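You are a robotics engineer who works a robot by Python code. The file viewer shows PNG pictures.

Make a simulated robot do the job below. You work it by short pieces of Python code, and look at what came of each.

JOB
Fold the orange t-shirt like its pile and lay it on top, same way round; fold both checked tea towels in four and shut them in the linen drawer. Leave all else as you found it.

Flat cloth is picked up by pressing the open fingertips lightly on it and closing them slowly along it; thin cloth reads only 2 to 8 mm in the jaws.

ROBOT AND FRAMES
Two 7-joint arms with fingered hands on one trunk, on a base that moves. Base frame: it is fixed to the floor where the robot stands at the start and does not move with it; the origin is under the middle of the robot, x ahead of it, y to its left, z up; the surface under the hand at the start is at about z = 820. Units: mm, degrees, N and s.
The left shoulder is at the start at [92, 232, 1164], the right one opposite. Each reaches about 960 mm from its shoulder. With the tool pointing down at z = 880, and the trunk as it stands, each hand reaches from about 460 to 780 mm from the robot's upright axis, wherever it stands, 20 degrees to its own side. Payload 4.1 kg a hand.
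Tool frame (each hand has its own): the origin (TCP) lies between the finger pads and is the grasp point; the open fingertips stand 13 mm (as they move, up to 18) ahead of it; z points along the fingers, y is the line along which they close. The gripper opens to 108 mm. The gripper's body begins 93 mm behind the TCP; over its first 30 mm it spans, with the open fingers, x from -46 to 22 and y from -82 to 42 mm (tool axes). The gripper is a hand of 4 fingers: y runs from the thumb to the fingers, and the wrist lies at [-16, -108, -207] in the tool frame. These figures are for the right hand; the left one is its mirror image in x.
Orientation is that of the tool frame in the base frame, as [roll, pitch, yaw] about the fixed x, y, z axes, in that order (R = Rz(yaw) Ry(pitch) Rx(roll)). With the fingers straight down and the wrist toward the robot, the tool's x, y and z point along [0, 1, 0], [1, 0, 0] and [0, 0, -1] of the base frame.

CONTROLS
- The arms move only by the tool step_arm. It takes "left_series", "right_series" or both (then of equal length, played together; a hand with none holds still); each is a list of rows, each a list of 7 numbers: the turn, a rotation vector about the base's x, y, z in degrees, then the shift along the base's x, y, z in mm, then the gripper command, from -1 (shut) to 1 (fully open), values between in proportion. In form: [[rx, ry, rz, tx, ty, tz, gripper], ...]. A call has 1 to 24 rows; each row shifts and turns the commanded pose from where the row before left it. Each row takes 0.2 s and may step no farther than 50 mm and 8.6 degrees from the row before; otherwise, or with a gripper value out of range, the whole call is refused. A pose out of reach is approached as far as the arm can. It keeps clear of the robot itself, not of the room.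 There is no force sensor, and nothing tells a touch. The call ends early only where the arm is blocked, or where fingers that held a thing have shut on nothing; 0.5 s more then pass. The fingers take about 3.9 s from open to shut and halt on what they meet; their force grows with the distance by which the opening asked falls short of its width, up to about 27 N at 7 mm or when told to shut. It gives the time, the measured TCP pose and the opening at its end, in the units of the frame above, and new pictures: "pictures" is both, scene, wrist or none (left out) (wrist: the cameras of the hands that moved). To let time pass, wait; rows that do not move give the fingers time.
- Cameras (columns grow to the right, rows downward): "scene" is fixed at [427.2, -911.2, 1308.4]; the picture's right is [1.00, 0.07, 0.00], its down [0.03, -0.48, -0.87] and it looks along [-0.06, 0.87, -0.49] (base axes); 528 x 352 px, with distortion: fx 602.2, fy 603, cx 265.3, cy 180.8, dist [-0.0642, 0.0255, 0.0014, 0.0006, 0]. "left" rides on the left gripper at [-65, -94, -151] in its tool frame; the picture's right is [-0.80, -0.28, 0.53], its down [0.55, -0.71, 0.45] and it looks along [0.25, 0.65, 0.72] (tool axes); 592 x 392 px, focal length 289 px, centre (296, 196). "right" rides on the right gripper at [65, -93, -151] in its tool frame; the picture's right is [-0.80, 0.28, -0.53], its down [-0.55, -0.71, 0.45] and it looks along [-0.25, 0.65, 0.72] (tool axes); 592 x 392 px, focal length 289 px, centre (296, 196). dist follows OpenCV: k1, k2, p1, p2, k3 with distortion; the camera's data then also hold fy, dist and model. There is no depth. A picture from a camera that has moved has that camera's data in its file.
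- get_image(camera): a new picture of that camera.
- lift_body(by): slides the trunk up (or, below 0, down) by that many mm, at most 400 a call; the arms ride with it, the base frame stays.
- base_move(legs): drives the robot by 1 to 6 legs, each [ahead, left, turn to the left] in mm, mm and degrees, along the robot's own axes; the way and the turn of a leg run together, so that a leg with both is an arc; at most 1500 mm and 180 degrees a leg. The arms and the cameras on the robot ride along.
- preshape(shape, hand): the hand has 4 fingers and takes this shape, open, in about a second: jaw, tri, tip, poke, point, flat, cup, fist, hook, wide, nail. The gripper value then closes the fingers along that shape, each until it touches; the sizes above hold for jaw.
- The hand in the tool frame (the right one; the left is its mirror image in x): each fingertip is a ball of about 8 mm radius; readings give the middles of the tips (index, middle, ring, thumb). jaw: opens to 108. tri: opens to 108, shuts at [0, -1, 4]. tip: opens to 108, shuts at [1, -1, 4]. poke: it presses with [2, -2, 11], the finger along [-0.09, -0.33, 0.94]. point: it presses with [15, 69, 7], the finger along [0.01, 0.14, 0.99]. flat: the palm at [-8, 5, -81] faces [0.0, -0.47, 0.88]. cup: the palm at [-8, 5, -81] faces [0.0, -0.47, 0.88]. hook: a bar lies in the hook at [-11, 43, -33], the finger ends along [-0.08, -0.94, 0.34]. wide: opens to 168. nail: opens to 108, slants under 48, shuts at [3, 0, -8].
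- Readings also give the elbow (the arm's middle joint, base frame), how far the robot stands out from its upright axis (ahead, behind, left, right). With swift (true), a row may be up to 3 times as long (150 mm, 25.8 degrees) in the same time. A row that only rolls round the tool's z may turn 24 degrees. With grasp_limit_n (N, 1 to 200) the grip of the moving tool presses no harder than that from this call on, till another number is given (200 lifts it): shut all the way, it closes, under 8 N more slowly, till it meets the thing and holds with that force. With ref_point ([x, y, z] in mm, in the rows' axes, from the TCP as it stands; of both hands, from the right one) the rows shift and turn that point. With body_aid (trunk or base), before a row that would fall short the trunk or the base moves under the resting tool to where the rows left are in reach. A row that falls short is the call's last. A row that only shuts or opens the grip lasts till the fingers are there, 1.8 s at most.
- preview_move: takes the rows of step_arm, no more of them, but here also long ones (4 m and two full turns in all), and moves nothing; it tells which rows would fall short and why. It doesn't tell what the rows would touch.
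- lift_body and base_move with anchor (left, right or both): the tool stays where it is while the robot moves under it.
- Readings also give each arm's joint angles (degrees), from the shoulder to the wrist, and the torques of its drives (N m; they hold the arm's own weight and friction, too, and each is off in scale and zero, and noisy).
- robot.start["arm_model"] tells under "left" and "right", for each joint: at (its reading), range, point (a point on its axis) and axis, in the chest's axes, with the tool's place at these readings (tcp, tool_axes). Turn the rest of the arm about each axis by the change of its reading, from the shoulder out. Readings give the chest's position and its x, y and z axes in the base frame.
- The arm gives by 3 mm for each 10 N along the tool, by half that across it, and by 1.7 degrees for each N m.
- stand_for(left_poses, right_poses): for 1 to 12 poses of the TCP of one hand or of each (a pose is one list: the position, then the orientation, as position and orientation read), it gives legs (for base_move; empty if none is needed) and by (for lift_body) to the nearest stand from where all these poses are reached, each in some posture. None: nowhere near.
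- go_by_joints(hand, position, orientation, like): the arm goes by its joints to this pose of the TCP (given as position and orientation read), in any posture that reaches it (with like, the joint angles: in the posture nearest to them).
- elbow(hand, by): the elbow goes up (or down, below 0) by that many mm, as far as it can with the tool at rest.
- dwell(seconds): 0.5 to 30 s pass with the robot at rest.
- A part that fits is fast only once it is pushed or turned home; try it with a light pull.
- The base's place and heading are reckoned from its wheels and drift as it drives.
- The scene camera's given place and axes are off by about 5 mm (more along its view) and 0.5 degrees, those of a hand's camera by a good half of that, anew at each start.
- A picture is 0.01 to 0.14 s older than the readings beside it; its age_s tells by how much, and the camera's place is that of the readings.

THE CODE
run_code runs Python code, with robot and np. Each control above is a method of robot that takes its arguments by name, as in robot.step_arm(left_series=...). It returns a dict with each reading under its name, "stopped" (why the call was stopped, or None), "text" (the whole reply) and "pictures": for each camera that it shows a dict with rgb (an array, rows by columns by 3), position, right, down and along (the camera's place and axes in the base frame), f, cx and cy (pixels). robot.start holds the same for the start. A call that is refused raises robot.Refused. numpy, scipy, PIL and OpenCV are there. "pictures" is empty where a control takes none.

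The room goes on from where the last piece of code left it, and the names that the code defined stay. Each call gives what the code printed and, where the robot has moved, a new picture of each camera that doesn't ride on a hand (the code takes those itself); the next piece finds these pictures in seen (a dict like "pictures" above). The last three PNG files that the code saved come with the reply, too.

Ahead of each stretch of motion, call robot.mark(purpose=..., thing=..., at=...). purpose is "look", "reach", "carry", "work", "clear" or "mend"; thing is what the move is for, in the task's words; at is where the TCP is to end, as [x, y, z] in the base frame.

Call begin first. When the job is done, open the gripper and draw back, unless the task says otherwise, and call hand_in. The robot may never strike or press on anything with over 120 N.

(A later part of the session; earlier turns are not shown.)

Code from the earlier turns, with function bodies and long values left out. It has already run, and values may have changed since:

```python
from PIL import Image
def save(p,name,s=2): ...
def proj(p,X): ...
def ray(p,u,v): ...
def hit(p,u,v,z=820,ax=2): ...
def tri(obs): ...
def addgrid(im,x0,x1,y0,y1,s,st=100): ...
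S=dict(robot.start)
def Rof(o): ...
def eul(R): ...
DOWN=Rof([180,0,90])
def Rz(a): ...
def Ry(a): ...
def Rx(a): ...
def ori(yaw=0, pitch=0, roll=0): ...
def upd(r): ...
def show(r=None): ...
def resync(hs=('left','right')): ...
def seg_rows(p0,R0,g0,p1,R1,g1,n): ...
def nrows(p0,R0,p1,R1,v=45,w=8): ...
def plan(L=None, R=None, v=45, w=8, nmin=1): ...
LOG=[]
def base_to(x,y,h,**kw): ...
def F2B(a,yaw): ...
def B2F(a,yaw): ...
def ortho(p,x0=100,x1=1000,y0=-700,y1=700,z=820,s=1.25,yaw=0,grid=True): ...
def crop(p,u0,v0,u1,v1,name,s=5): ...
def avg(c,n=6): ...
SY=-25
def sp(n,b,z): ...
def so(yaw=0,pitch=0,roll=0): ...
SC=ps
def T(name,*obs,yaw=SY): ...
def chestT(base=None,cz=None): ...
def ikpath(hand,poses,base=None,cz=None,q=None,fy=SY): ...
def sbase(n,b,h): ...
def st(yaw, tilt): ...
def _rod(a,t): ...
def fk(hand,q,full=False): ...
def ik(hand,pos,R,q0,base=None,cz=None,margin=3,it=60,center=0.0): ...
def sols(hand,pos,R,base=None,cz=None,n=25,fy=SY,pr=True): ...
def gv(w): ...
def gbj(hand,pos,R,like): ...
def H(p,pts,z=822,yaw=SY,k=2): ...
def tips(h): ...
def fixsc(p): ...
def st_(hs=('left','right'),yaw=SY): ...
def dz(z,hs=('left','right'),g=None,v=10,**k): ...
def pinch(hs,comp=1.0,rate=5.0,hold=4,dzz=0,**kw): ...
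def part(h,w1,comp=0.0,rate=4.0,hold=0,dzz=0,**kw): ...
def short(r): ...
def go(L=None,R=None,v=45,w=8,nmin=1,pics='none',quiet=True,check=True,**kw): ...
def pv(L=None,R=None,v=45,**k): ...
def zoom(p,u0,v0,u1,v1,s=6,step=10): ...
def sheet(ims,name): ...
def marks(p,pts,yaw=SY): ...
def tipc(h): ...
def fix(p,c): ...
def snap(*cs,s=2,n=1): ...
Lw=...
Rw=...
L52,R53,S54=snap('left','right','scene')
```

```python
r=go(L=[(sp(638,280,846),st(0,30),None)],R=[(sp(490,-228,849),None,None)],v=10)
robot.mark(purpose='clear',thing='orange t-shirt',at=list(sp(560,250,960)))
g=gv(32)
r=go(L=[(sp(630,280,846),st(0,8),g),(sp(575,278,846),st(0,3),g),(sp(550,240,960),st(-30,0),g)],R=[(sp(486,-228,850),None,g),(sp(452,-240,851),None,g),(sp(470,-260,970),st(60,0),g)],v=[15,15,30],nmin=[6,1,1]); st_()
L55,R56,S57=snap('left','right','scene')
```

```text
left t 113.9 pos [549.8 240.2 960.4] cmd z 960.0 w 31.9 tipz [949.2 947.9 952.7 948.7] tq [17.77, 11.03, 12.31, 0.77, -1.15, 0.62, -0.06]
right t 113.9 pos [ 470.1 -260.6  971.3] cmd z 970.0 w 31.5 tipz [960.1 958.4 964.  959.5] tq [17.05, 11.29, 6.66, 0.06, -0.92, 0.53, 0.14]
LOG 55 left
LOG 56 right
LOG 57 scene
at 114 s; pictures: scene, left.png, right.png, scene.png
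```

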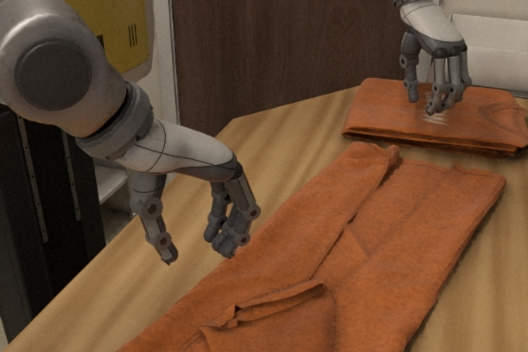

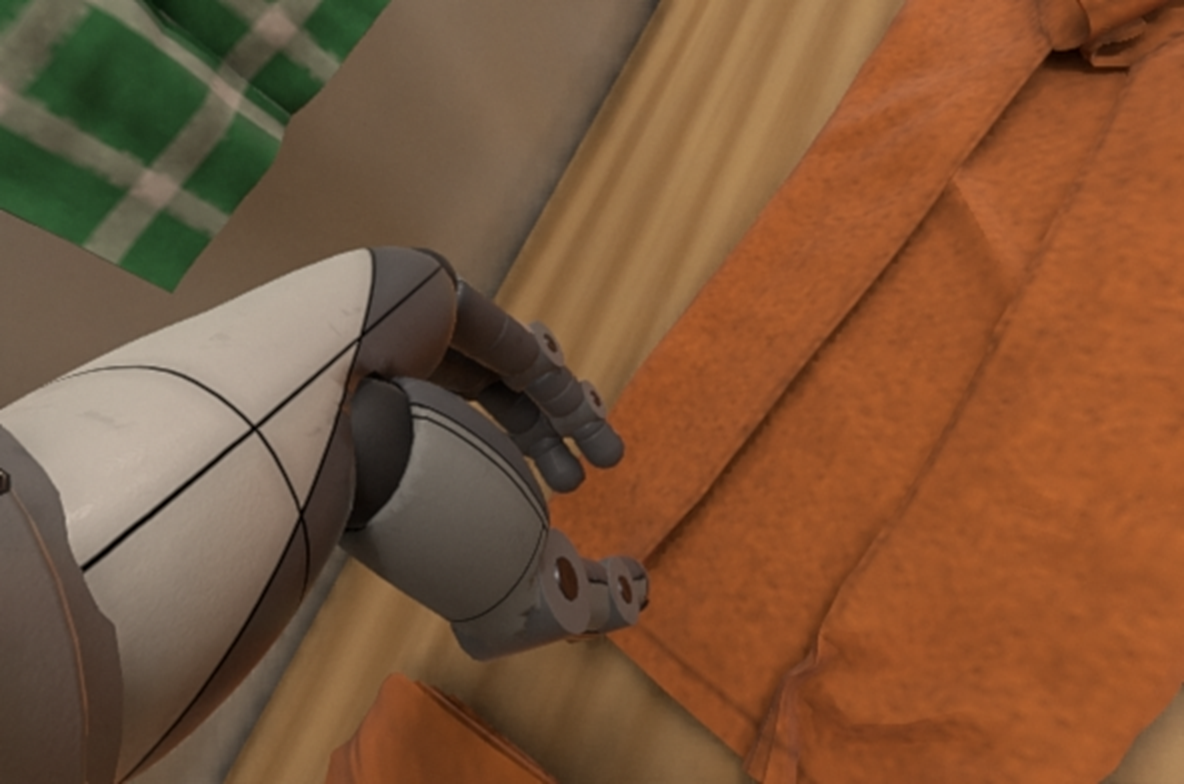

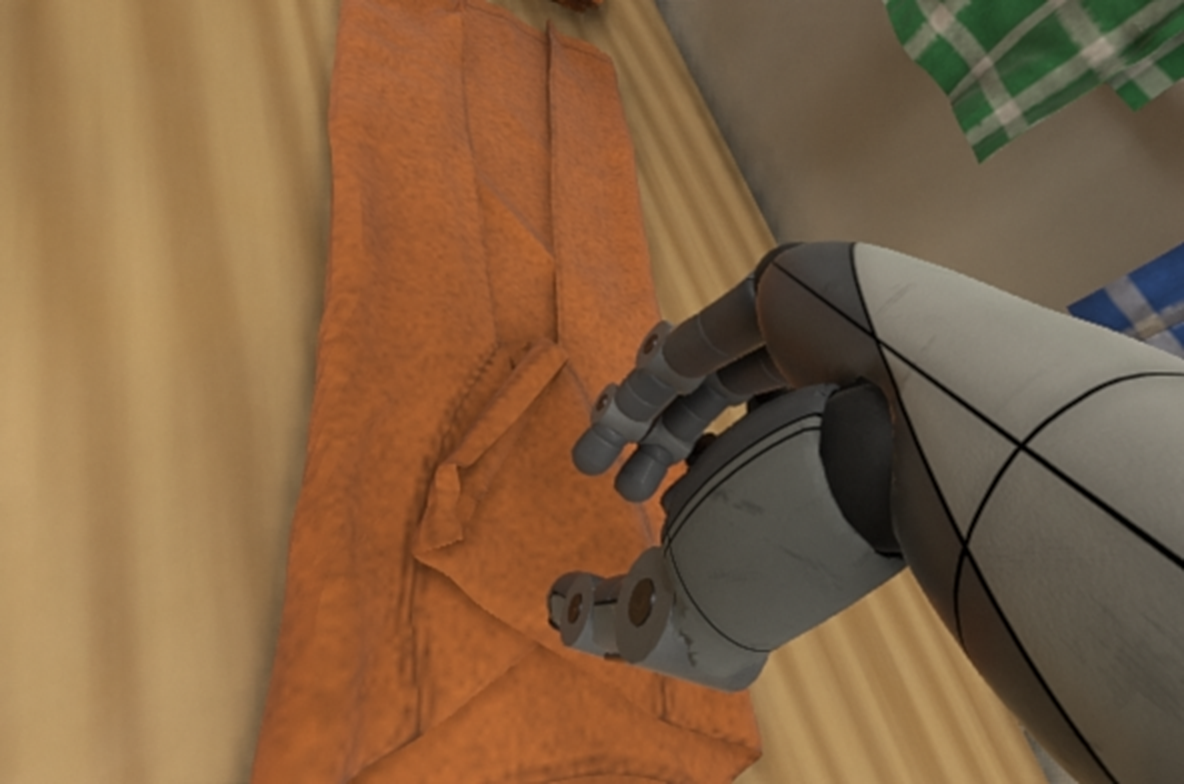

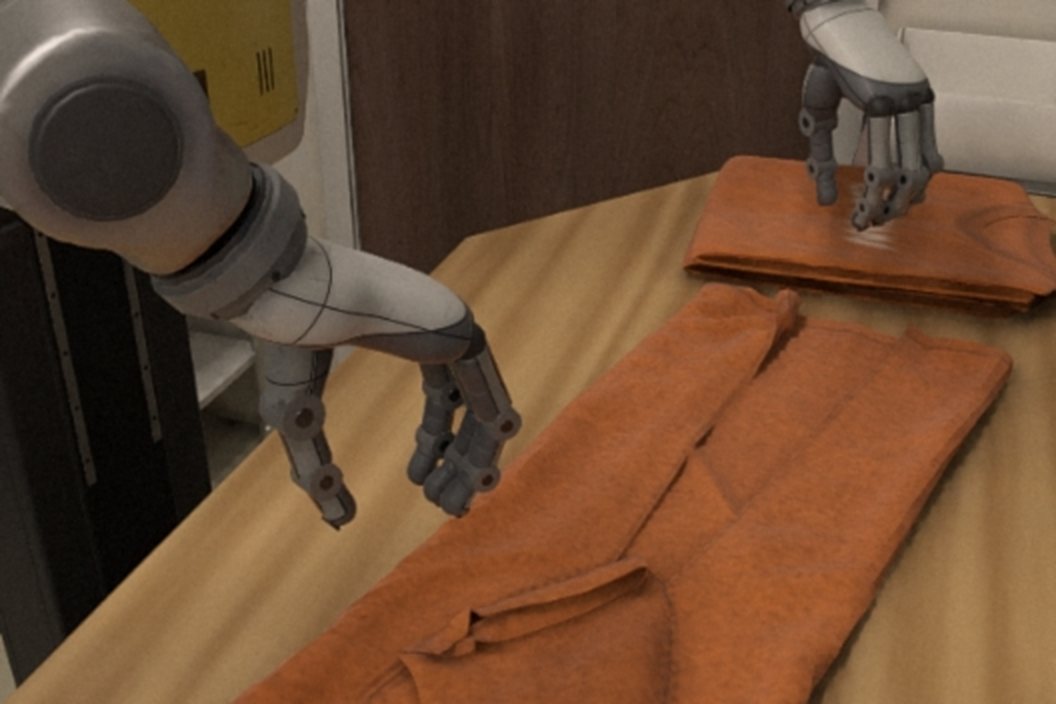

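```python
H(R56,[(612,58),(550,22),(343,2),(760,752),(253,780)],z=825)
H(S57,[(1010,355),(706,285),(910,327),(790,295)],z=826)
H(L55,[(610,640),(750,775),(1180,700),(1115,780),(625,392),(905,3)],z=824)
qL0=np.array(S['left_joint angles']);qR0=np.array(S['right_joint angles'])
for bn,b0,b1 in((-50,80,-170),(-60,130,-170)):
    print('----',bn,b0,b1); d=b0-b1
    b_mid=-54+d/2
    q=ikpath('right',[(sp(668,268,900),st(80,0)),(sp(668,268,836),st(80,0)),(sp(660,b_mid,1040),st(80,0))],sbase(bn,b0,-25),q=qR0)
    q=ikpath('right',[(sp(655,b_mid-d,1040),st(80,0)),(sp(645,-350,855),Rz(SY)*Rx(25)*Rz(80)*DOWN)],sbase(bn,b1,-25),q=q)
    q=ikpath('left',[(sp(432,268,900),st(-85,0)),(sp(432,268,836),st(-85,0)),(sp(422,b_mid,1040),st(-85,0))],sbase(bn,b0,-25),q=qL0)
    q=ikpath('left',[(sp(418,b_mid-d,1040),st(-85,0)),(sp(408,-350,855),Rz(SY)*Rx(25)*Rz(-85)*DOWN)],sbase(bn,b1,-25),q=q)
```

```text
[(698, 334), (616, 340), (408, 203), (665, -360), (393, -319)]
[(687, 305), (414, 305), (601, 314), (489, 323)]
[(599, 300), (508, 301), (408, 187), (413, 220), (686, 175), (666, -165)]
---- -50 80 -170
right [668. 268. 900.] q [ 78.   5. -49.  55.  77. -68. -24.] err 0.0 0.0 elb [ 410.  -69. 1070.]
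right [668. 268. 836.] q [ 74.   2. -51.  50.  76. -63. -29.] err 0.2 0.0 elb [ 400.  -60. 1041.]
right [ 660.   71. 1040.] q [ 76.  30. -38.  81.  88. -84. -20.] err 0.0 0.0 elb [ 416. -240. 1108.]
right [ 655. -179. 1040.] q [ 75.  31. -38.  82.  88. -84. -19.] err 0.0 0.0 elb [ 415. -493. 1106.]
right [ 645. -350.  855.] q [ 44.  41. -23.  79. 105. -74. -54.] err 0.1 0.0 elb [ 308. -611.  962.]
left [432. 268. 900.] q [ 65.  79. -68. 134. 100. -47. -21.] err 0.0 0.0 elb [ 235.  648. 1168.]
left [432. 268. 836.] q [ 59.  75. -72. 132.  91. -43. -22.] err 0.0 0.0 elb [ 242.  644. 1133.]
left [ 422.   71. 1040.] q [ 86.  54. -63. 131.  95. -57.  13.] err 0.0 0.0 elb [ 366.  517. 1210.]
left [ 418. -179. 1040.] q [ 86.  55. -63. 132.  95. -57.  13.] err 0.0 0.0 elb [ 366.  267. 1211.]
left [ 408. -350.  855.] q [ 92.  13. -85. 103.  80. -67.  25.] err 0.0 0.0 elb [ 424.   -1. 1153.]
---- -60 130 -170
right [668. 268. 900.] q [ 75.  10. -48.  60.  78. -70. -25.] err 0.0 0.0 elb [ 404.  -61. 1060.]
right [668. 268. 836.] q [ 71.   8. -49.  57.  76. -65. -29.] err 0.1 0.0 elb [ 395.  -54. 1031.]
right [ 660.   96. 1040.] q [ 75.  32. -37.  79.  89. -85. -23.] err 0.0 0.0 elb [ 403. -200. 1109.]
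right [ 655. -204. 1040.] q [ 75.  32. -37.  81.  89. -85. -22.] err 0.0 0.0 elb [ 402. -504. 1107.]
right [ 645. -350.  855.] q [ 46.  40. -23.  76. 105. -75. -55.] err 0.0 0.0 elb [ 306. -604.  965.]
left [432. 268. 900.] q [ 67.  71. -69. 133.  93. -47. -12.] err 0.2 0.0 elb [ 266.  671. 1154.]
left [432. 268. 836.] q [ 62.  68. -74. 131.  84. -44. -13.] err 0.0 0.0 elb [ 269.  667. 1116.]
left [ 422.   96. 1040.] q [ 87.  50. -64. 128.  94. -58.  14.] err 0.0 0.0 elb [ 371.  542. 1209.]
left [ 418. -204. 1040.] q [ 87.  51. -64. 129.  94. -57.  14.] err 0.0 0.0 elb [ 370.  243. 1210.]
left [ 408. -350.  855.] q [ 92.  13. -86. 101.  81. -67.  23.] err 0.0 0.0 elb [ 414.   -1. 1155.]
at 114 s; pictures: none, as the robot has not moved
```

```python
robot.mark(purpose='reach',thing='orange t-shirt',at=list(sp(668,265,836)))
r=base_to(*sbase(-50,85,-25))
g=gv(48)
r=go(L=[(sp(430,263,880),st(-85,0),g)],R=[(sp(667,265,880),st(80,0),g)],v=40); st_(); show()
La,Ra=snap('left','right')
```

```text
leg [-21.2  52.2   0. ]
t 115.5 stopped: None base [-14.5, 99.0, -24.7] chest z 1140.9
  left [602.9, 43.2, 959.9] [179.8, 0.0, 35.2] w 31.9 q [63.9, 75.6, -63.1, 132.4, 61.2, -58.8, 49.1] elb [491.0, 482.0, 1163.0]
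  right [319.4, -377.9, 970.6] [179.9, 0.1, 125.0] w 31.5 q [24.9, 70.4, -6.2, 132.7, 92.6, -77.5, -4.3] elb [-72.0, -521.0, 1045.0]
left t 118.8 pos [429.3 263.4 880.2] cmd z 880.0 w 46.4 tipz [867.7 868.6 872.7 869.4] tq [16.29, 11.29, 11.72, 1.0, -0.38, 0.68, -0.15]
right t 118.8 pos [667.6 265.2 880.2] cmd z 880.0 w 46.2 tipz [867.5 867.7 873.1 869.1] tq [36.11, 4.13, 4.73, 4.99, -0.6, 0.39, 0.19]
t 118.8 stopped: None base [-14.5, 98.9, -24.7] chest z 1140.9
  left [500.4, 57.3, 880.2] [179.6, -0.3, -20.0] w 46.4 q [61.5, 76.1, -67.7, 134.0, 94.4, -45.6, -19.2] elb [487.0, 489.1, 1153.0]
  right [717.1, -41.8, 880.2] [-179.6, -0.1, 145.0] w 46.2 q [75.7, 4.4, -47.3, 54.6, 74.3, -68.0, -25.8] elb [335.0, -229.0, 1058.0]
LOG 58 left
LOG 59 right
at 119 s; pictures: scene, left.png, right.png
```

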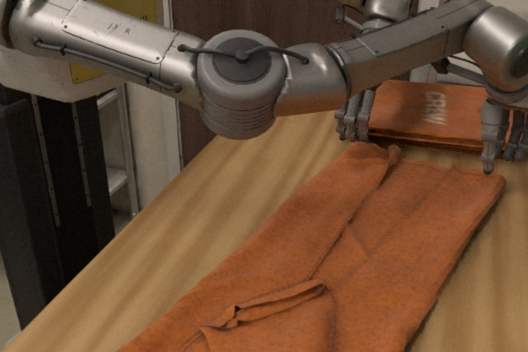

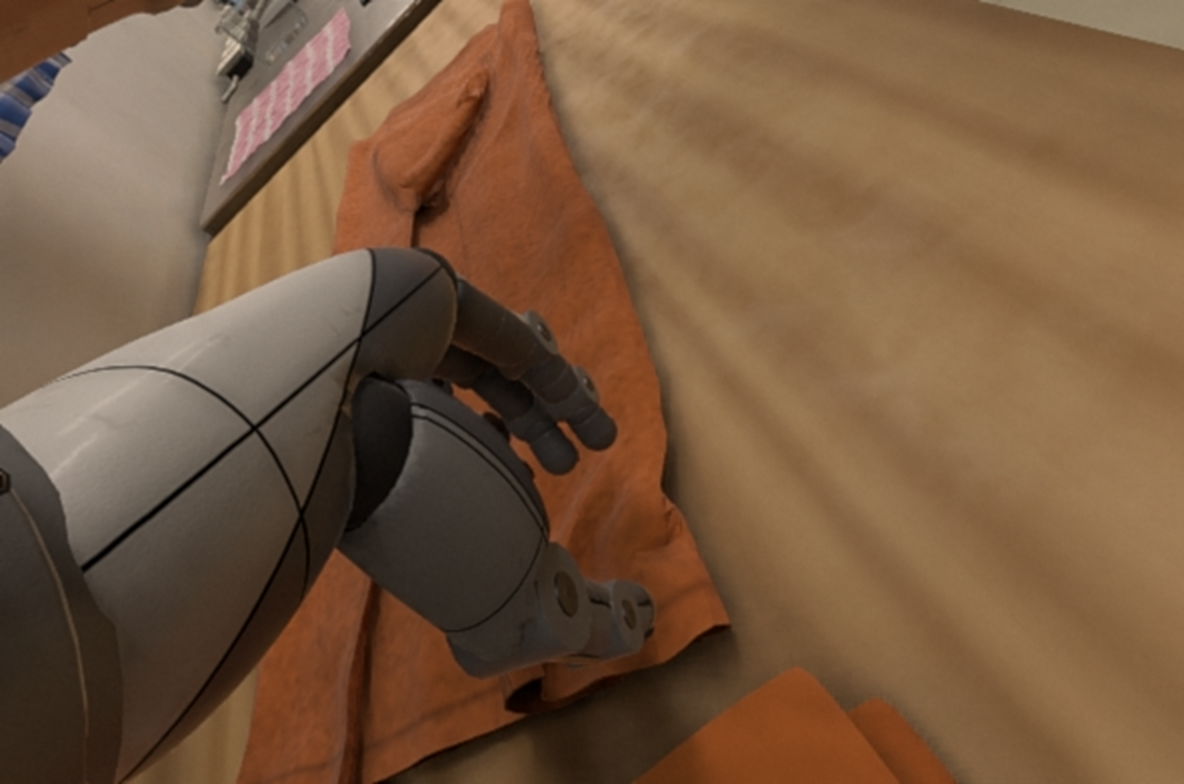

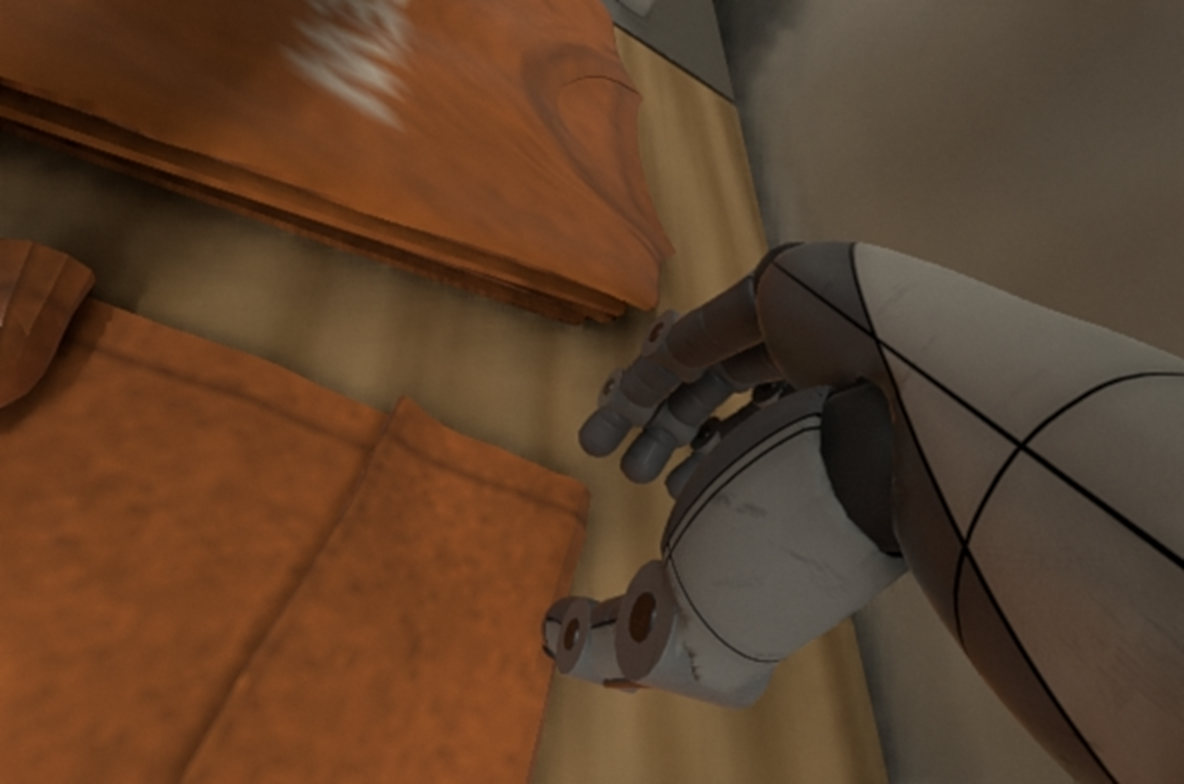

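```python
H(La,[(731,626),(665,490),(663,400),(660,665),(510,712)],z=825)
H(Ra,[(590,487),(403,396),(530,775),(100,303)],z=825)
L6=LOG[6][1]
for nm,obs in dict(near_right=[(La,803,668,2),(L6,898,616,2)],near_right_low=[(La,880,700,2),(L6,882,641,2)],far_right=[(Ra,657,305,2),(L6,852,284,2)],tipR=[(Ra,675,252,2),(L6,790,288,2)],tipL=[(Ra,642,96,2),(L6,668,332,2)],neck=[(Ra,560,112,2),(L6,718,353,2)],farL=[(Ra,611,10,2),(L6,622,355,2)],hemend=[(Ra,625,315,2),(fix(SC,'scene'),320+1185/6,50+600/6,1)]).items():
    T(nm,*obs,yaw=-15)
Image.fromarray(np.hstack([ortho(Ra,400,850,180,600,z=846,s=0.7,yaw=-15),ortho(L6,400,850,180,600,z=846,s=0.7,yaw=-15)])).save('a.png')
```

```text
[(417, 297), (424, 238), (411, 197), (447, 300), (516, 295)]
[(691, 307), (602, 311), (687, 198), (504, 298)]
near_right [493.4 121.8 840. ] frame [445.1 245.4 840. ] [array([ 0.6, -0.1]), array([ 0. , -0.2])]
near_right_low [485.6 138.5 823.5] frame [433.2 259.5 823.5] [array([ 1.2, -0.1]), array([ 0.1, -0.4])]
far_right [791.4  65.1 859. ] frame [747.6 267.7 859. ] [array([-3.4,  1.2]), array([-0.8, -1.7])]
tipR [837.8 119.8 845.3] frame [778.2 332.5 845.3] [array([-1.4,  0.5]), array([-0.3, -0.8])]
tipL [861.2 265.2 844. ] frame [763.2 479.1 844. ] [array([-1.4,  0.6]), array([-0.3, -0.8])]
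neck [779.3 206.  850.9] frame [699.5 400.7 850.9] [array([ 1.6, -0.7]), array([0.4, 0.9])]
farL [837.  318.9 862.1] frame [725.9 524.7 862.1] [array([-1.3,  0.6]), array([-0.3, -0.8])]
hemend [797.7  78.  833.2] frame [750.3 281.8 833.2] [array([-0.4,  0.2]), array([ 0.3, -0.2])]
at 119 s; pictures: a.png
```

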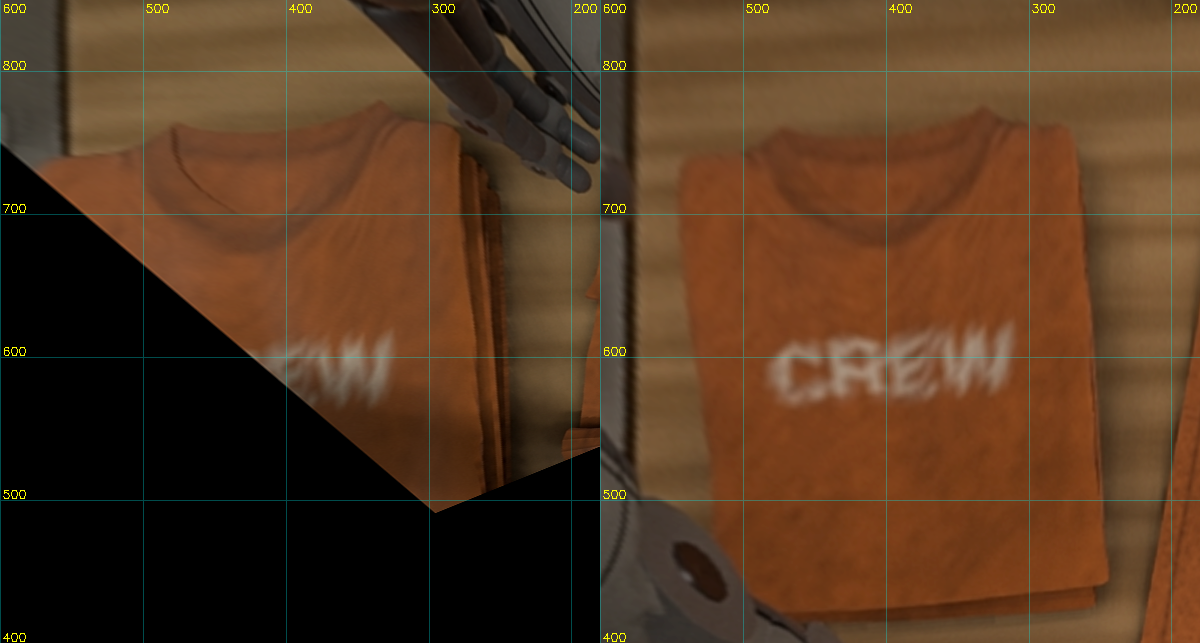

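```python
r=go(L=[(sp(437,262,850),None,None),(sp(437,262,839),None,None)],R=[(sp(668,269,850),None,None),(sp(668,269,839),None,None)],v=[20,6]); st_()
dz(836.3); st_()
```

```text
left t 120.8 pos [436.6 263.8 839.6] cmd z 839.0 w 46.4 tipz [827.  827.8 831.8 828.9] tq [17.17, 10.99, 11.58, 1.9, -0.44, 0.68, -0.01]
right t 120.8 pos [668.  269.7 838.3] cmd z 839.0 w 46.4 tipz [826.6 825.9 831.4 827.1] tq [35.09, 4.44, 4.19, 4.53, -0.56, 0.35, 0.04]
left t 121.5 pos [436.5 263.5 837.4] cmd z 836.3 w 46.4 tipz [824.8 825.6 829.6 826.7] tq [16.3, 10.96, 11.34, 1.34, -0.45, 0.61, -0.15]
right t 121.5 pos [667.9 269.9 836.6] cmd z 836.3 w 46.4 tipz [824.9 824.3 829.8 825.4] tq [34.09, 3.29, 3.93, 4.35, -0.52, 0.26, 0.07]
at 122 s; pictures: scene
```

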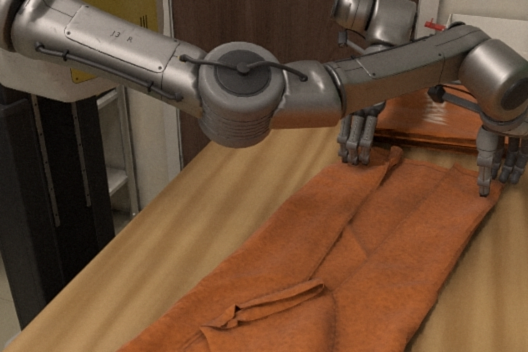

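```python
def sb(yaw,tb=0,tn=0): return Rz(SY)*Rx(tb)*Ry(-tn)*Rz(yaw)*DOWN  # tb>0: fingertips lean toward +b
r=go(L=[(sp(437,262,835.3),sb(-85,-1.5),None)],R=[(sp(668,269,835.8),None,None)])
pinch(['left','right'],comp={'left':0.6,'right':-0.6},rate=3.5,hold=3,grasp_limit_n=14); st_()
robot.mark(purpose='work',thing='orange t-shirt',at=list(sp(650,-345,855)))
r=go(L=[(sp(437,215,872),sb(-85,0),None)],R=[(sp(668,220,872),None,None)],v=15); st_()
La,Ra=snap('left','right')
```

```text
left t 128.8 pos [437.7 250.2 836.7] cmd z 835.3 w 9.7 tipz [825.  824.5 827.4 826.3] tq [15.85, 10.2, 10.96, 2.34, -0.31, 0.48, -0.09]
right t 128.8 pos [666.1 257.1 836.5] cmd z 835.8 w 9.9 tipz [824.4 824.6 828.6 827.6] tq [31.93, 4.32, 3.27, 4.5, -0.68, 0.06, 0.11]
left t 130.1 pos [436.6 216.6 872. ] cmd z 872.0 w 9.0 tipz [859.3 859.5 862.6 861.9] tq [17.67, 10.17, 11.88, 0.97, -0.43, 0.85, -0.06]
right t 130.1 pos [668.4 220.  871.5] cmd z 872.0 w 9.7 tipz [859.2 859.6 863.6 862.6] tq [36.71, 4.0, 5.19, 4.76, -0.53, 0.43, 0.12]
LOG 60 left
LOG 61 right
at 130 s; pictures: scene, left.png, right.png
```

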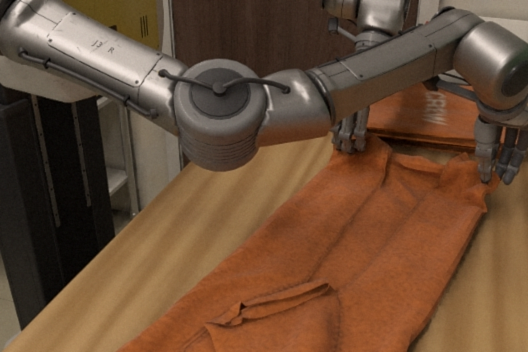

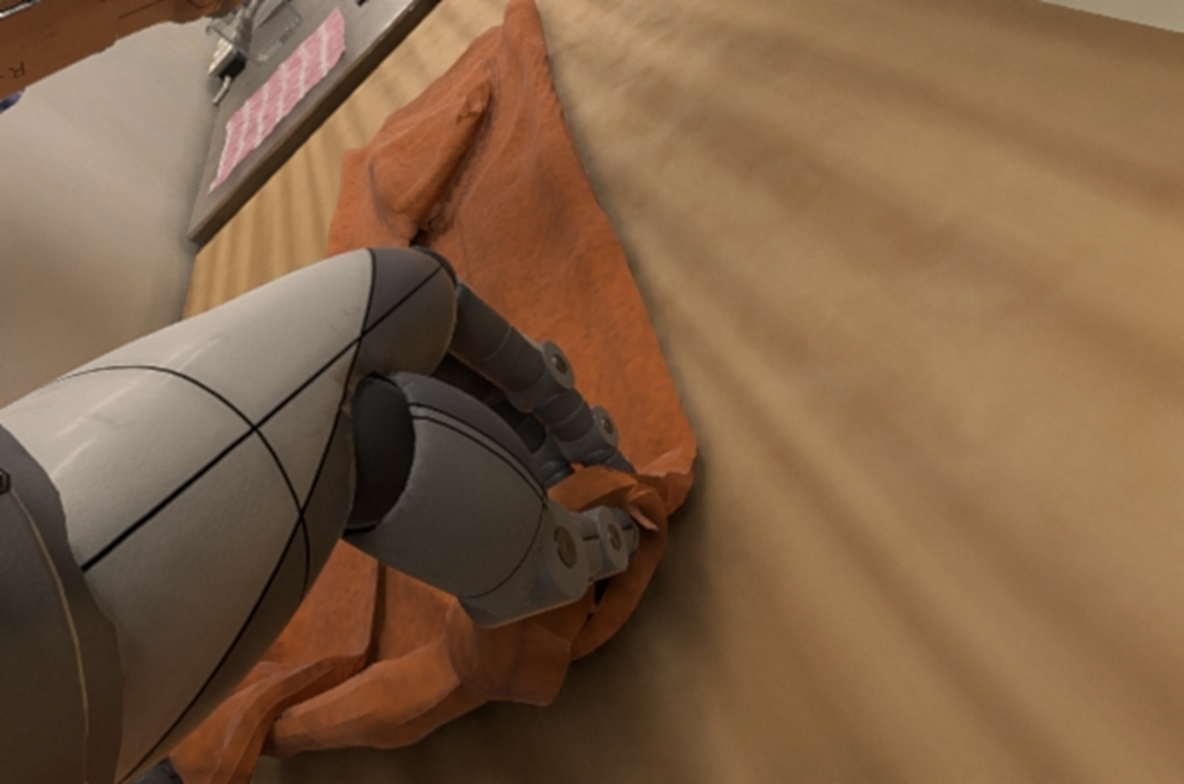

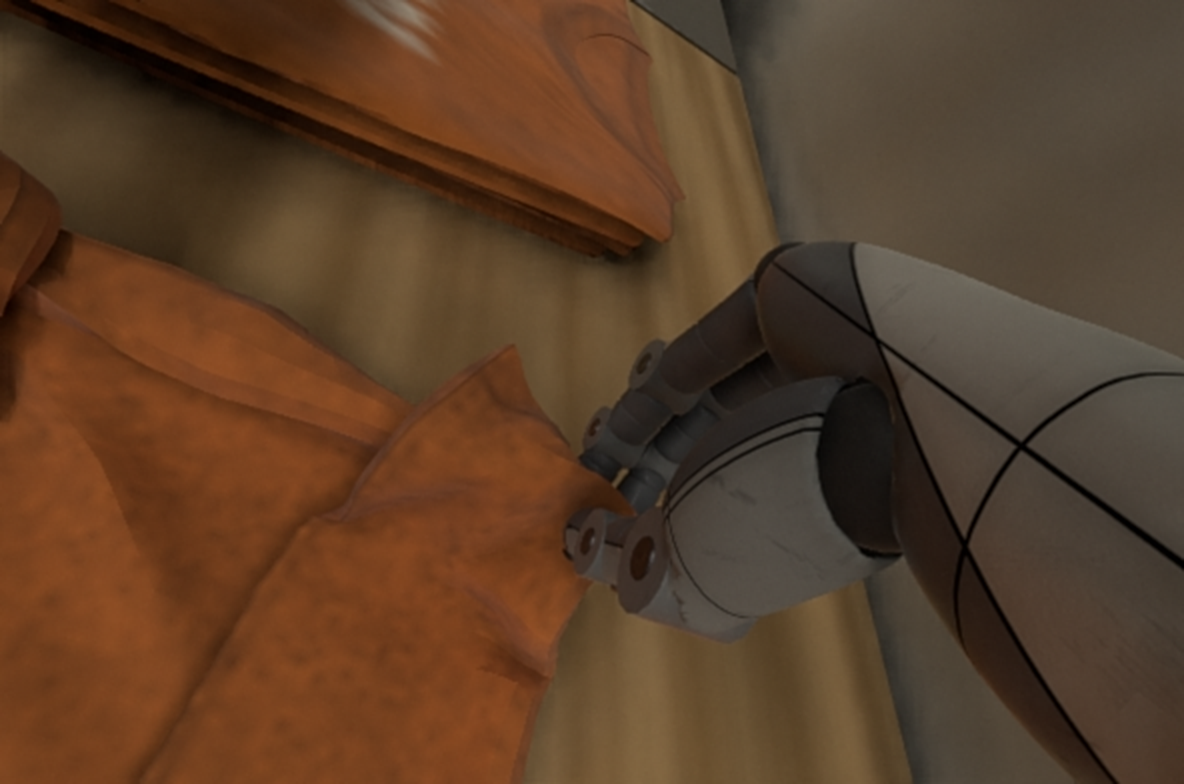

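```python
r=go(L=[(sp(428,70,1035),sb(-85,5),None)],R=[(sp(668,70,1035),sb(80,5),None)],v=30); st_()
bx=B2F([*S['robot x, y, heading'][:2],0],SY)
r=base_to(*sbase(bx[0]-10,bx[1]-240,-25)); st_()
La,Ra,Sa=snap('left','right','scene')
```

```text
left t 133.5 pos [ 427.    70.3 1034.7] cmd z 1035.0 w 8.8 tipz [1021.1 1021.2 1025.4 1025.3] tq [20.89, 6.06, 12.51, -0.32, -0.81, 0.76, 0.04]
right t 133.5 pos [ 668.2   69.5 1035.1] cmd z 1035.0 w 9.7 tipz [1024.  1024.1 1027.2 1025.8] tq [36.26, 6.56, 6.54, 3.12, -0.47, 0.53, 0.09]
leg [ -10.6 -240.    -0.3]
t 135.9 stopped: None base [-126.5, -114.3, -25.4] chest z 1140.9
  left [303.1, -333.6, 1035.0] [-175.1, -0.4, -20.4] w 8.8 q [87.6, 50.6, -63.5, 128.7, 94.9, -62.4, 13.3] elb [438.0, 77.0, 1216.0]
  right [520.1, -438.1, 1035.1] [175.2, -1.1, 144.4] w 9.7 q [72.3, 29.7, -33.0, 80.2, 86.9, -83.8, -22.7] elb [151.0, -603.0, 1089.0]
left t 135.9 pos [ 415.7 -174.2 1035. ] cmd z 1035.0 w 8.8 tipz [1021.3 1021.4 1025.6 1025.7] tq [21.24, 6.85, 12.63, -0.6, -0.75, 0.76, -0.1]
right t 135.9 pos [ 656.5 -177.2 1035.1] cmd z 1035.1 w 9.7 tipz [1024.  1024.1 1027.2 1025.8] tq [36.4, 6.06, 5.92, 3.01, -0.5, 0.5, 0.16]
LOG 62 left
LOG 63 right
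LOG 64 scene
at 136 s; pictures: scene, left.png, right.png, scene.png
```

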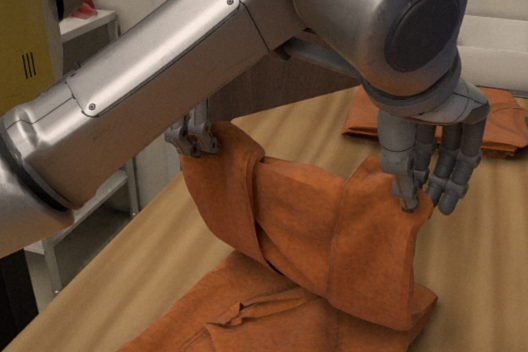

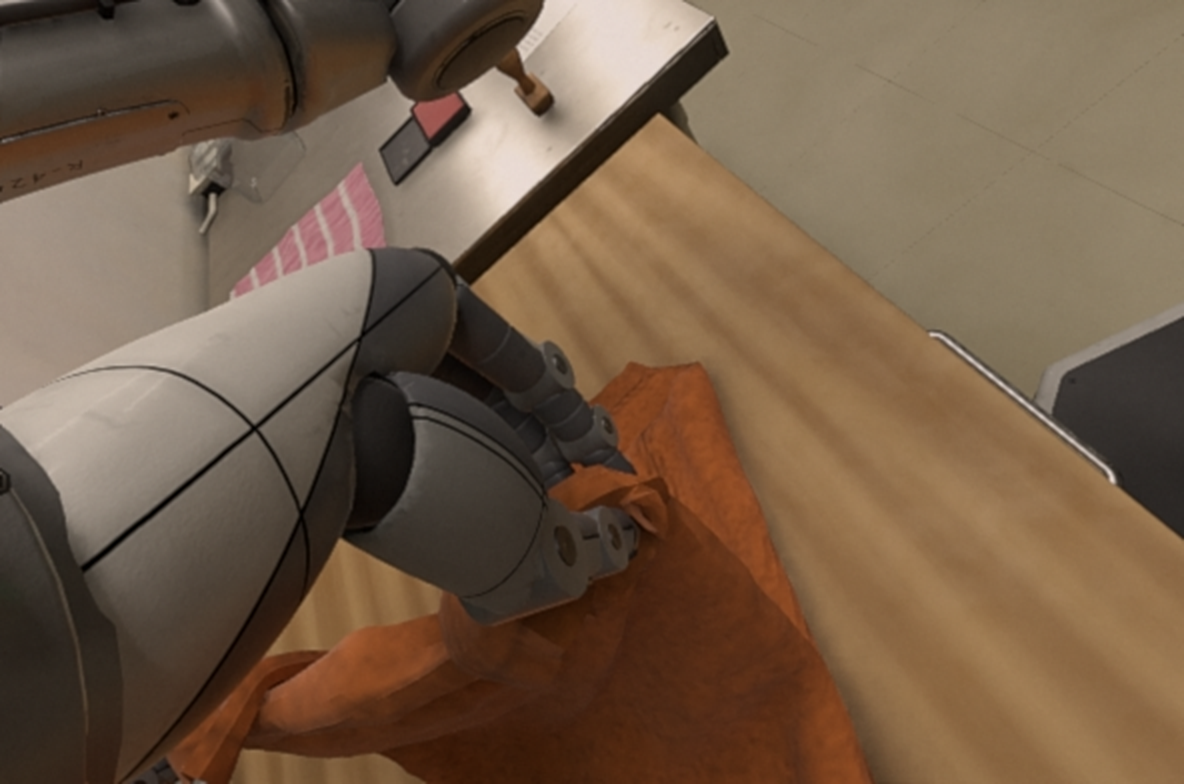

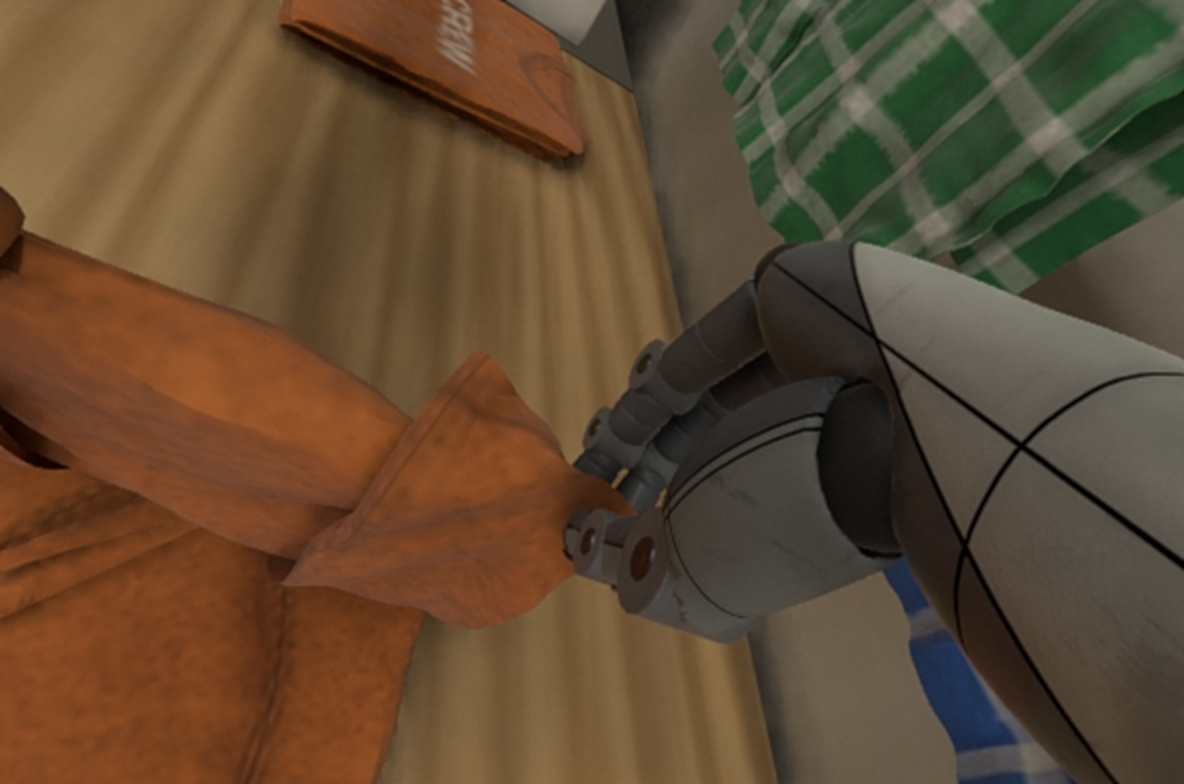

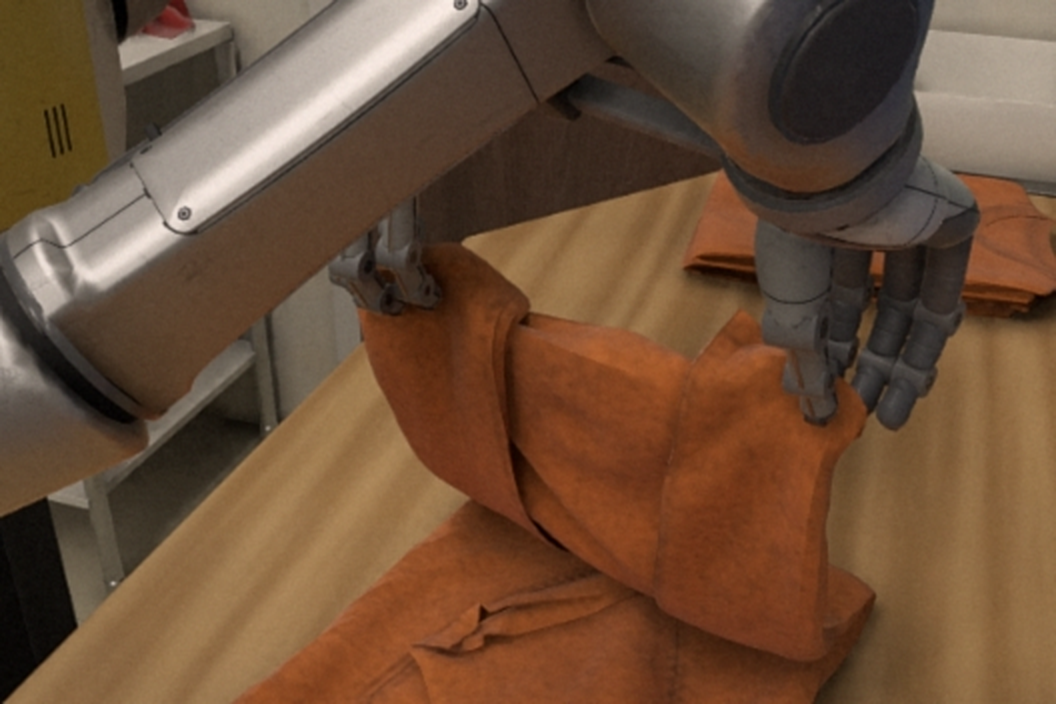

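```python
H(La,[(698,363),(630,363),(750,490),(800,620),(870,780),(660,115),(925,335)],z=824)
H(Ra,[(425,612),(375,783)],z=825)
H(Sa,[(875,595),(820,690),(470,500),(235,700)],z=826)
Lw=[(sp(412,-262,955),sb(-85,15),None),(sp(408,-335,875),sb(-85,30),None)]
Rw=[(sp(652,-262,955),sb(80,15),None),(sp(648,-335,875),sb(80,28),None)]
pv(L=Lw,R=Rw,v=25)
```

```text
[(397, -341), (446, -374), (403, -235), (409, -152), (411, -73), (324, -616), (263, -274)]
[(666, -149), (664, -235)]
[(672, -50), (667, -144), (403, -86), (389, -308)]
every row is in reach
at 136 s; pictures: scene
```

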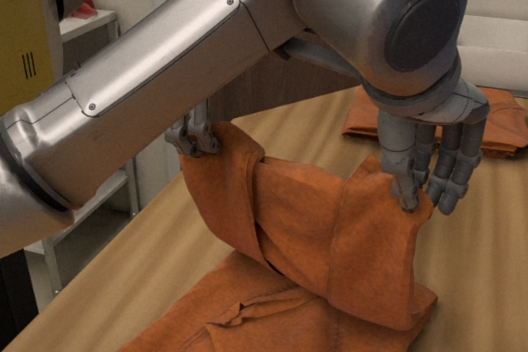

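```python
r=go(L=Lw,R=Rw,v=25); st_()
La,Ra,Sa=snap('left','right','scene')
```

```text
left t 139.4 pos [ 407.4 -335.9  875.2] cmd z 875.0 w 7.3 tipz [858.5 858.9 865.  870. ] tq [22.06, 7.06, 13.18, 0.4, -0.68, 0.37, -0.03]
right t 139.4 pos [ 648.9 -335.4  874.3] cmd z 875.0 w 8.6 tipz [868.8 867.9 866.8 863.4] tq [32.23, 8.94, 4.79, 5.62, 0.5, 0.34, 0.04]
LOG 65 left
LOG 66 right
LOG 67 scene
at 140 s; pictures: scene, left.png, right.png, scene.png
```

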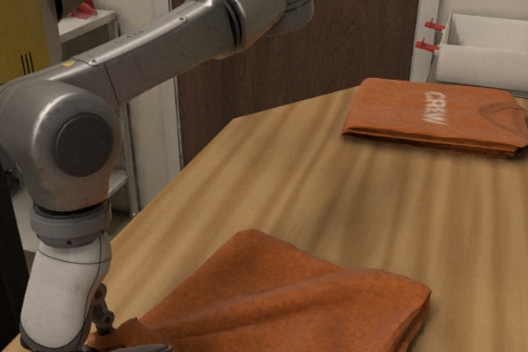

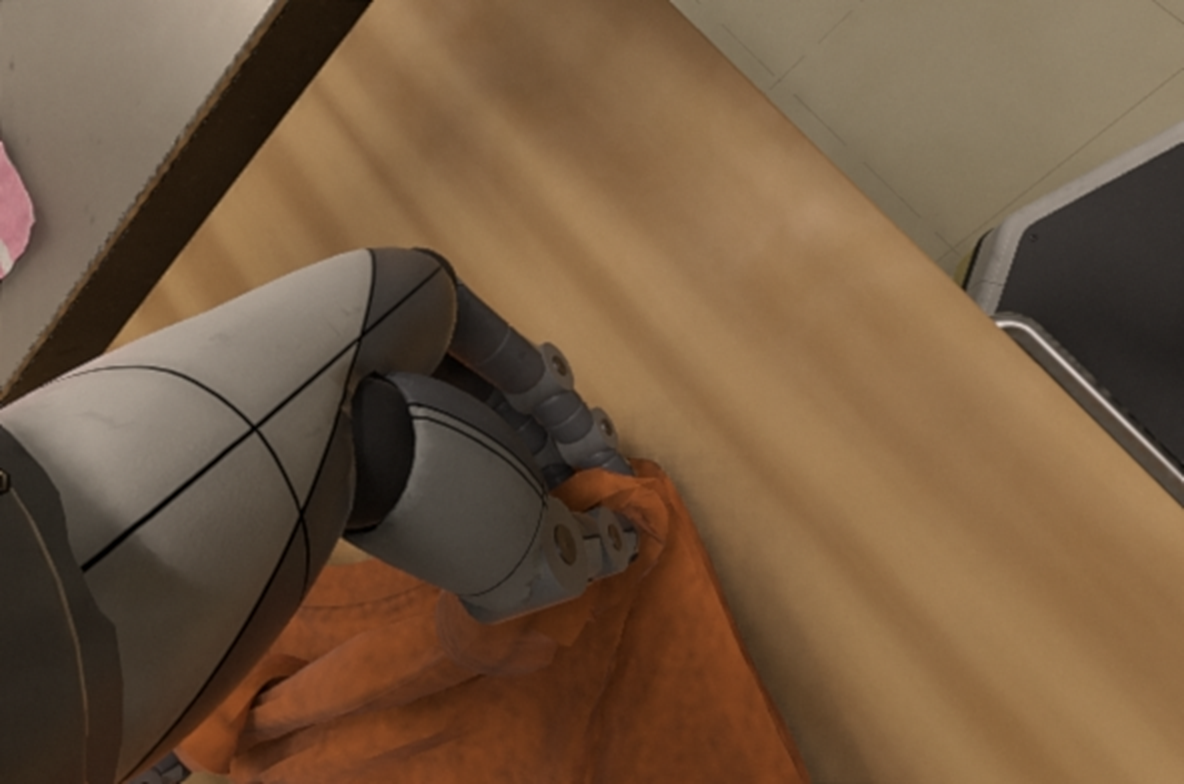

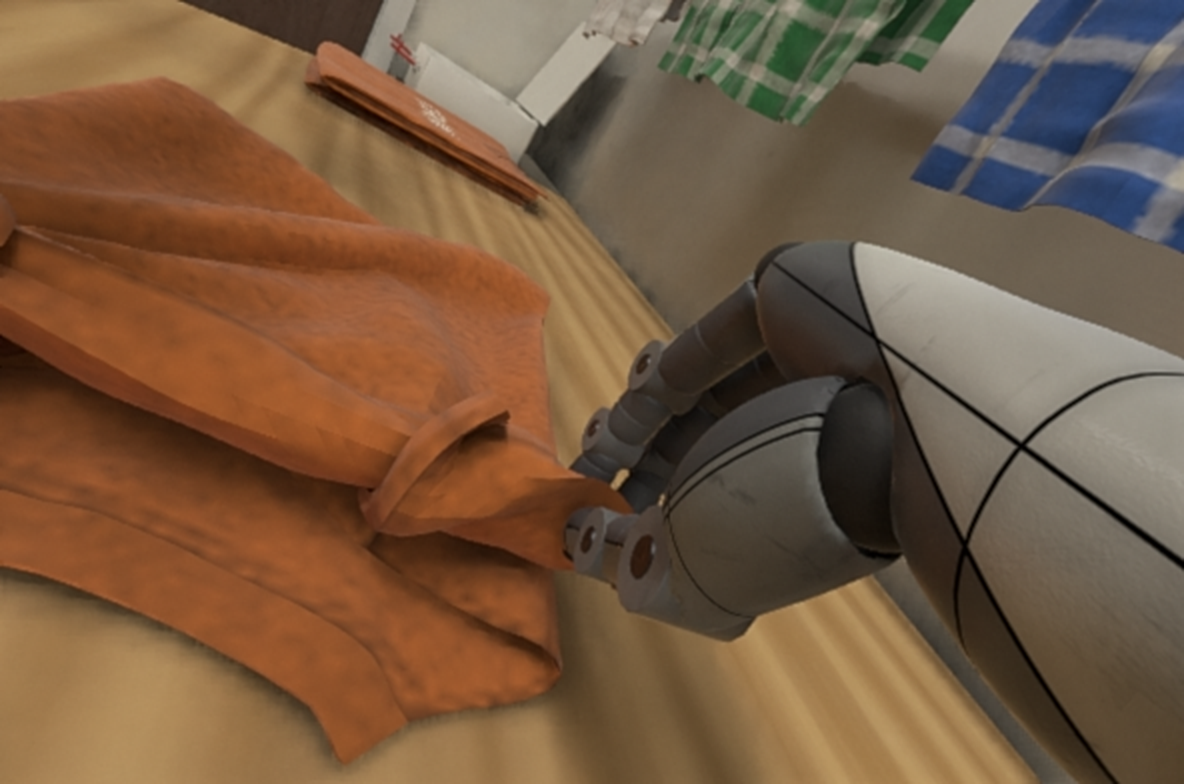

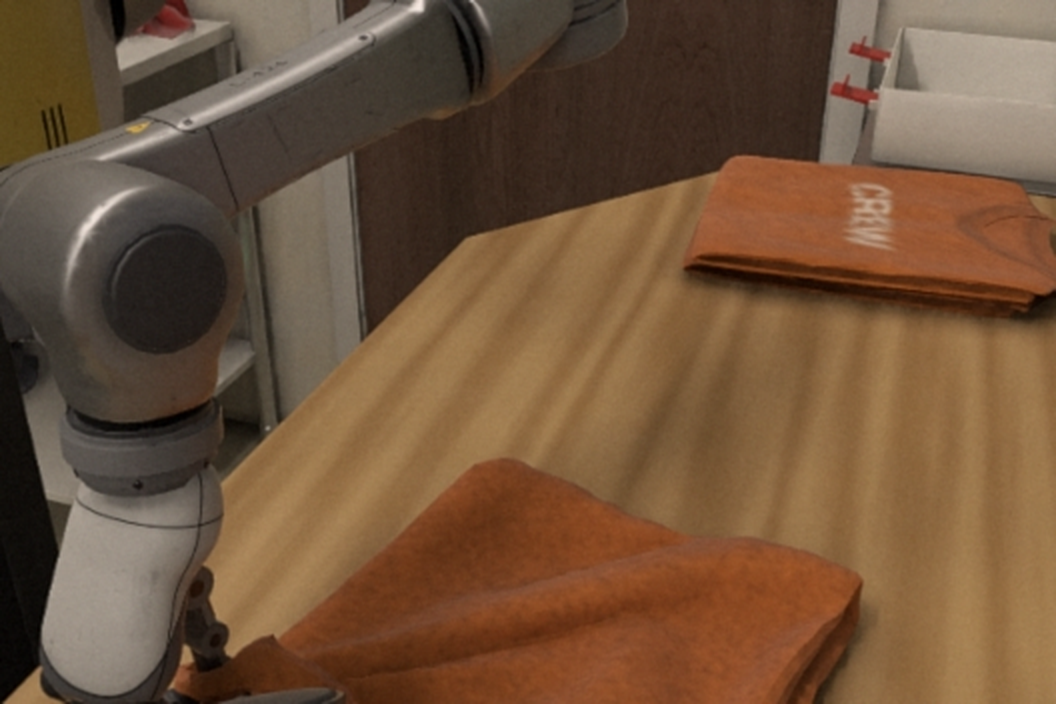

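```python
H(Sa,[(490,460),(580,490),(660,530),(760,540),(862,580)],z=838)
H(Sa,[(862,600),(815,700)],z=824)
H(Ra,[(345,762),(0,568),(410,722),(560,675),(200,640)],z=823)
H(Ra,[(160,78),(380,225),(548,298)],z=838)
H(La,[(662,466),(745,650),(808,780),(375,560)],z=824)
```

```text
[(399, -54), (470, -55), (535, -69), (595, -48), (663, -55)]
[(666, -56), (667, -151)]
[(600, -392), (516, -365), (614, -379), (663, -353), (560, -371)]
[(370, 9), (536, -50), (674, -6)]
[(395, -339), (400, -264), (402, -215), (545, -363)]
at 140 s; pictures: none, as the robot has not moved
```

```python
r=go(L=[(sp(406,-339,856),sb(-85,35),None)],R=[(sp(650,-346,856),sb(80,30),None)],v=10)
robot.mark(purpose='clear',thing='orange t-shirt',at=list(sp(650,-380,950)))
g=gv(36)
r=go(L=[(sp(406,-345,853),sb(-85,10),g),(sp(406,-395,853),sb(-85,5),g),(sp(415,-380,940),sb(-70,0),g)],R=[(sp(650,-352,853),sb(80,8),g),(sp(650,-402,853),sb(80,3),g),(sp(645,-380,940),sb(80,0),g)],v=[15,15,30],nmin=[6,1,1]); st_()
La,Ra,Sa=snap('left','right','scene')
```

```text
left t 148.5 pos [ 415.1 -379.8  940.4] cmd z 940.0 w 35.9 tipz [928.  928.  931.9 929.8] tq [22.63, 4.98, 13.53, 0.98, -1.06, 0.69, -0.1]
right t 148.5 pos [ 645.7 -378.5  939.9] cmd z 940.0 w 36.3 tipz [926.9 928.  932.1 929.2] tq [33.98, 8.4, 6.23, 3.73, -0.4, 0.33, 0.08]
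LOG 68 left
LOG 69 right
LOG 70 scene
at 148 s; pictures: scene, left.png, right.png, scene.png
```

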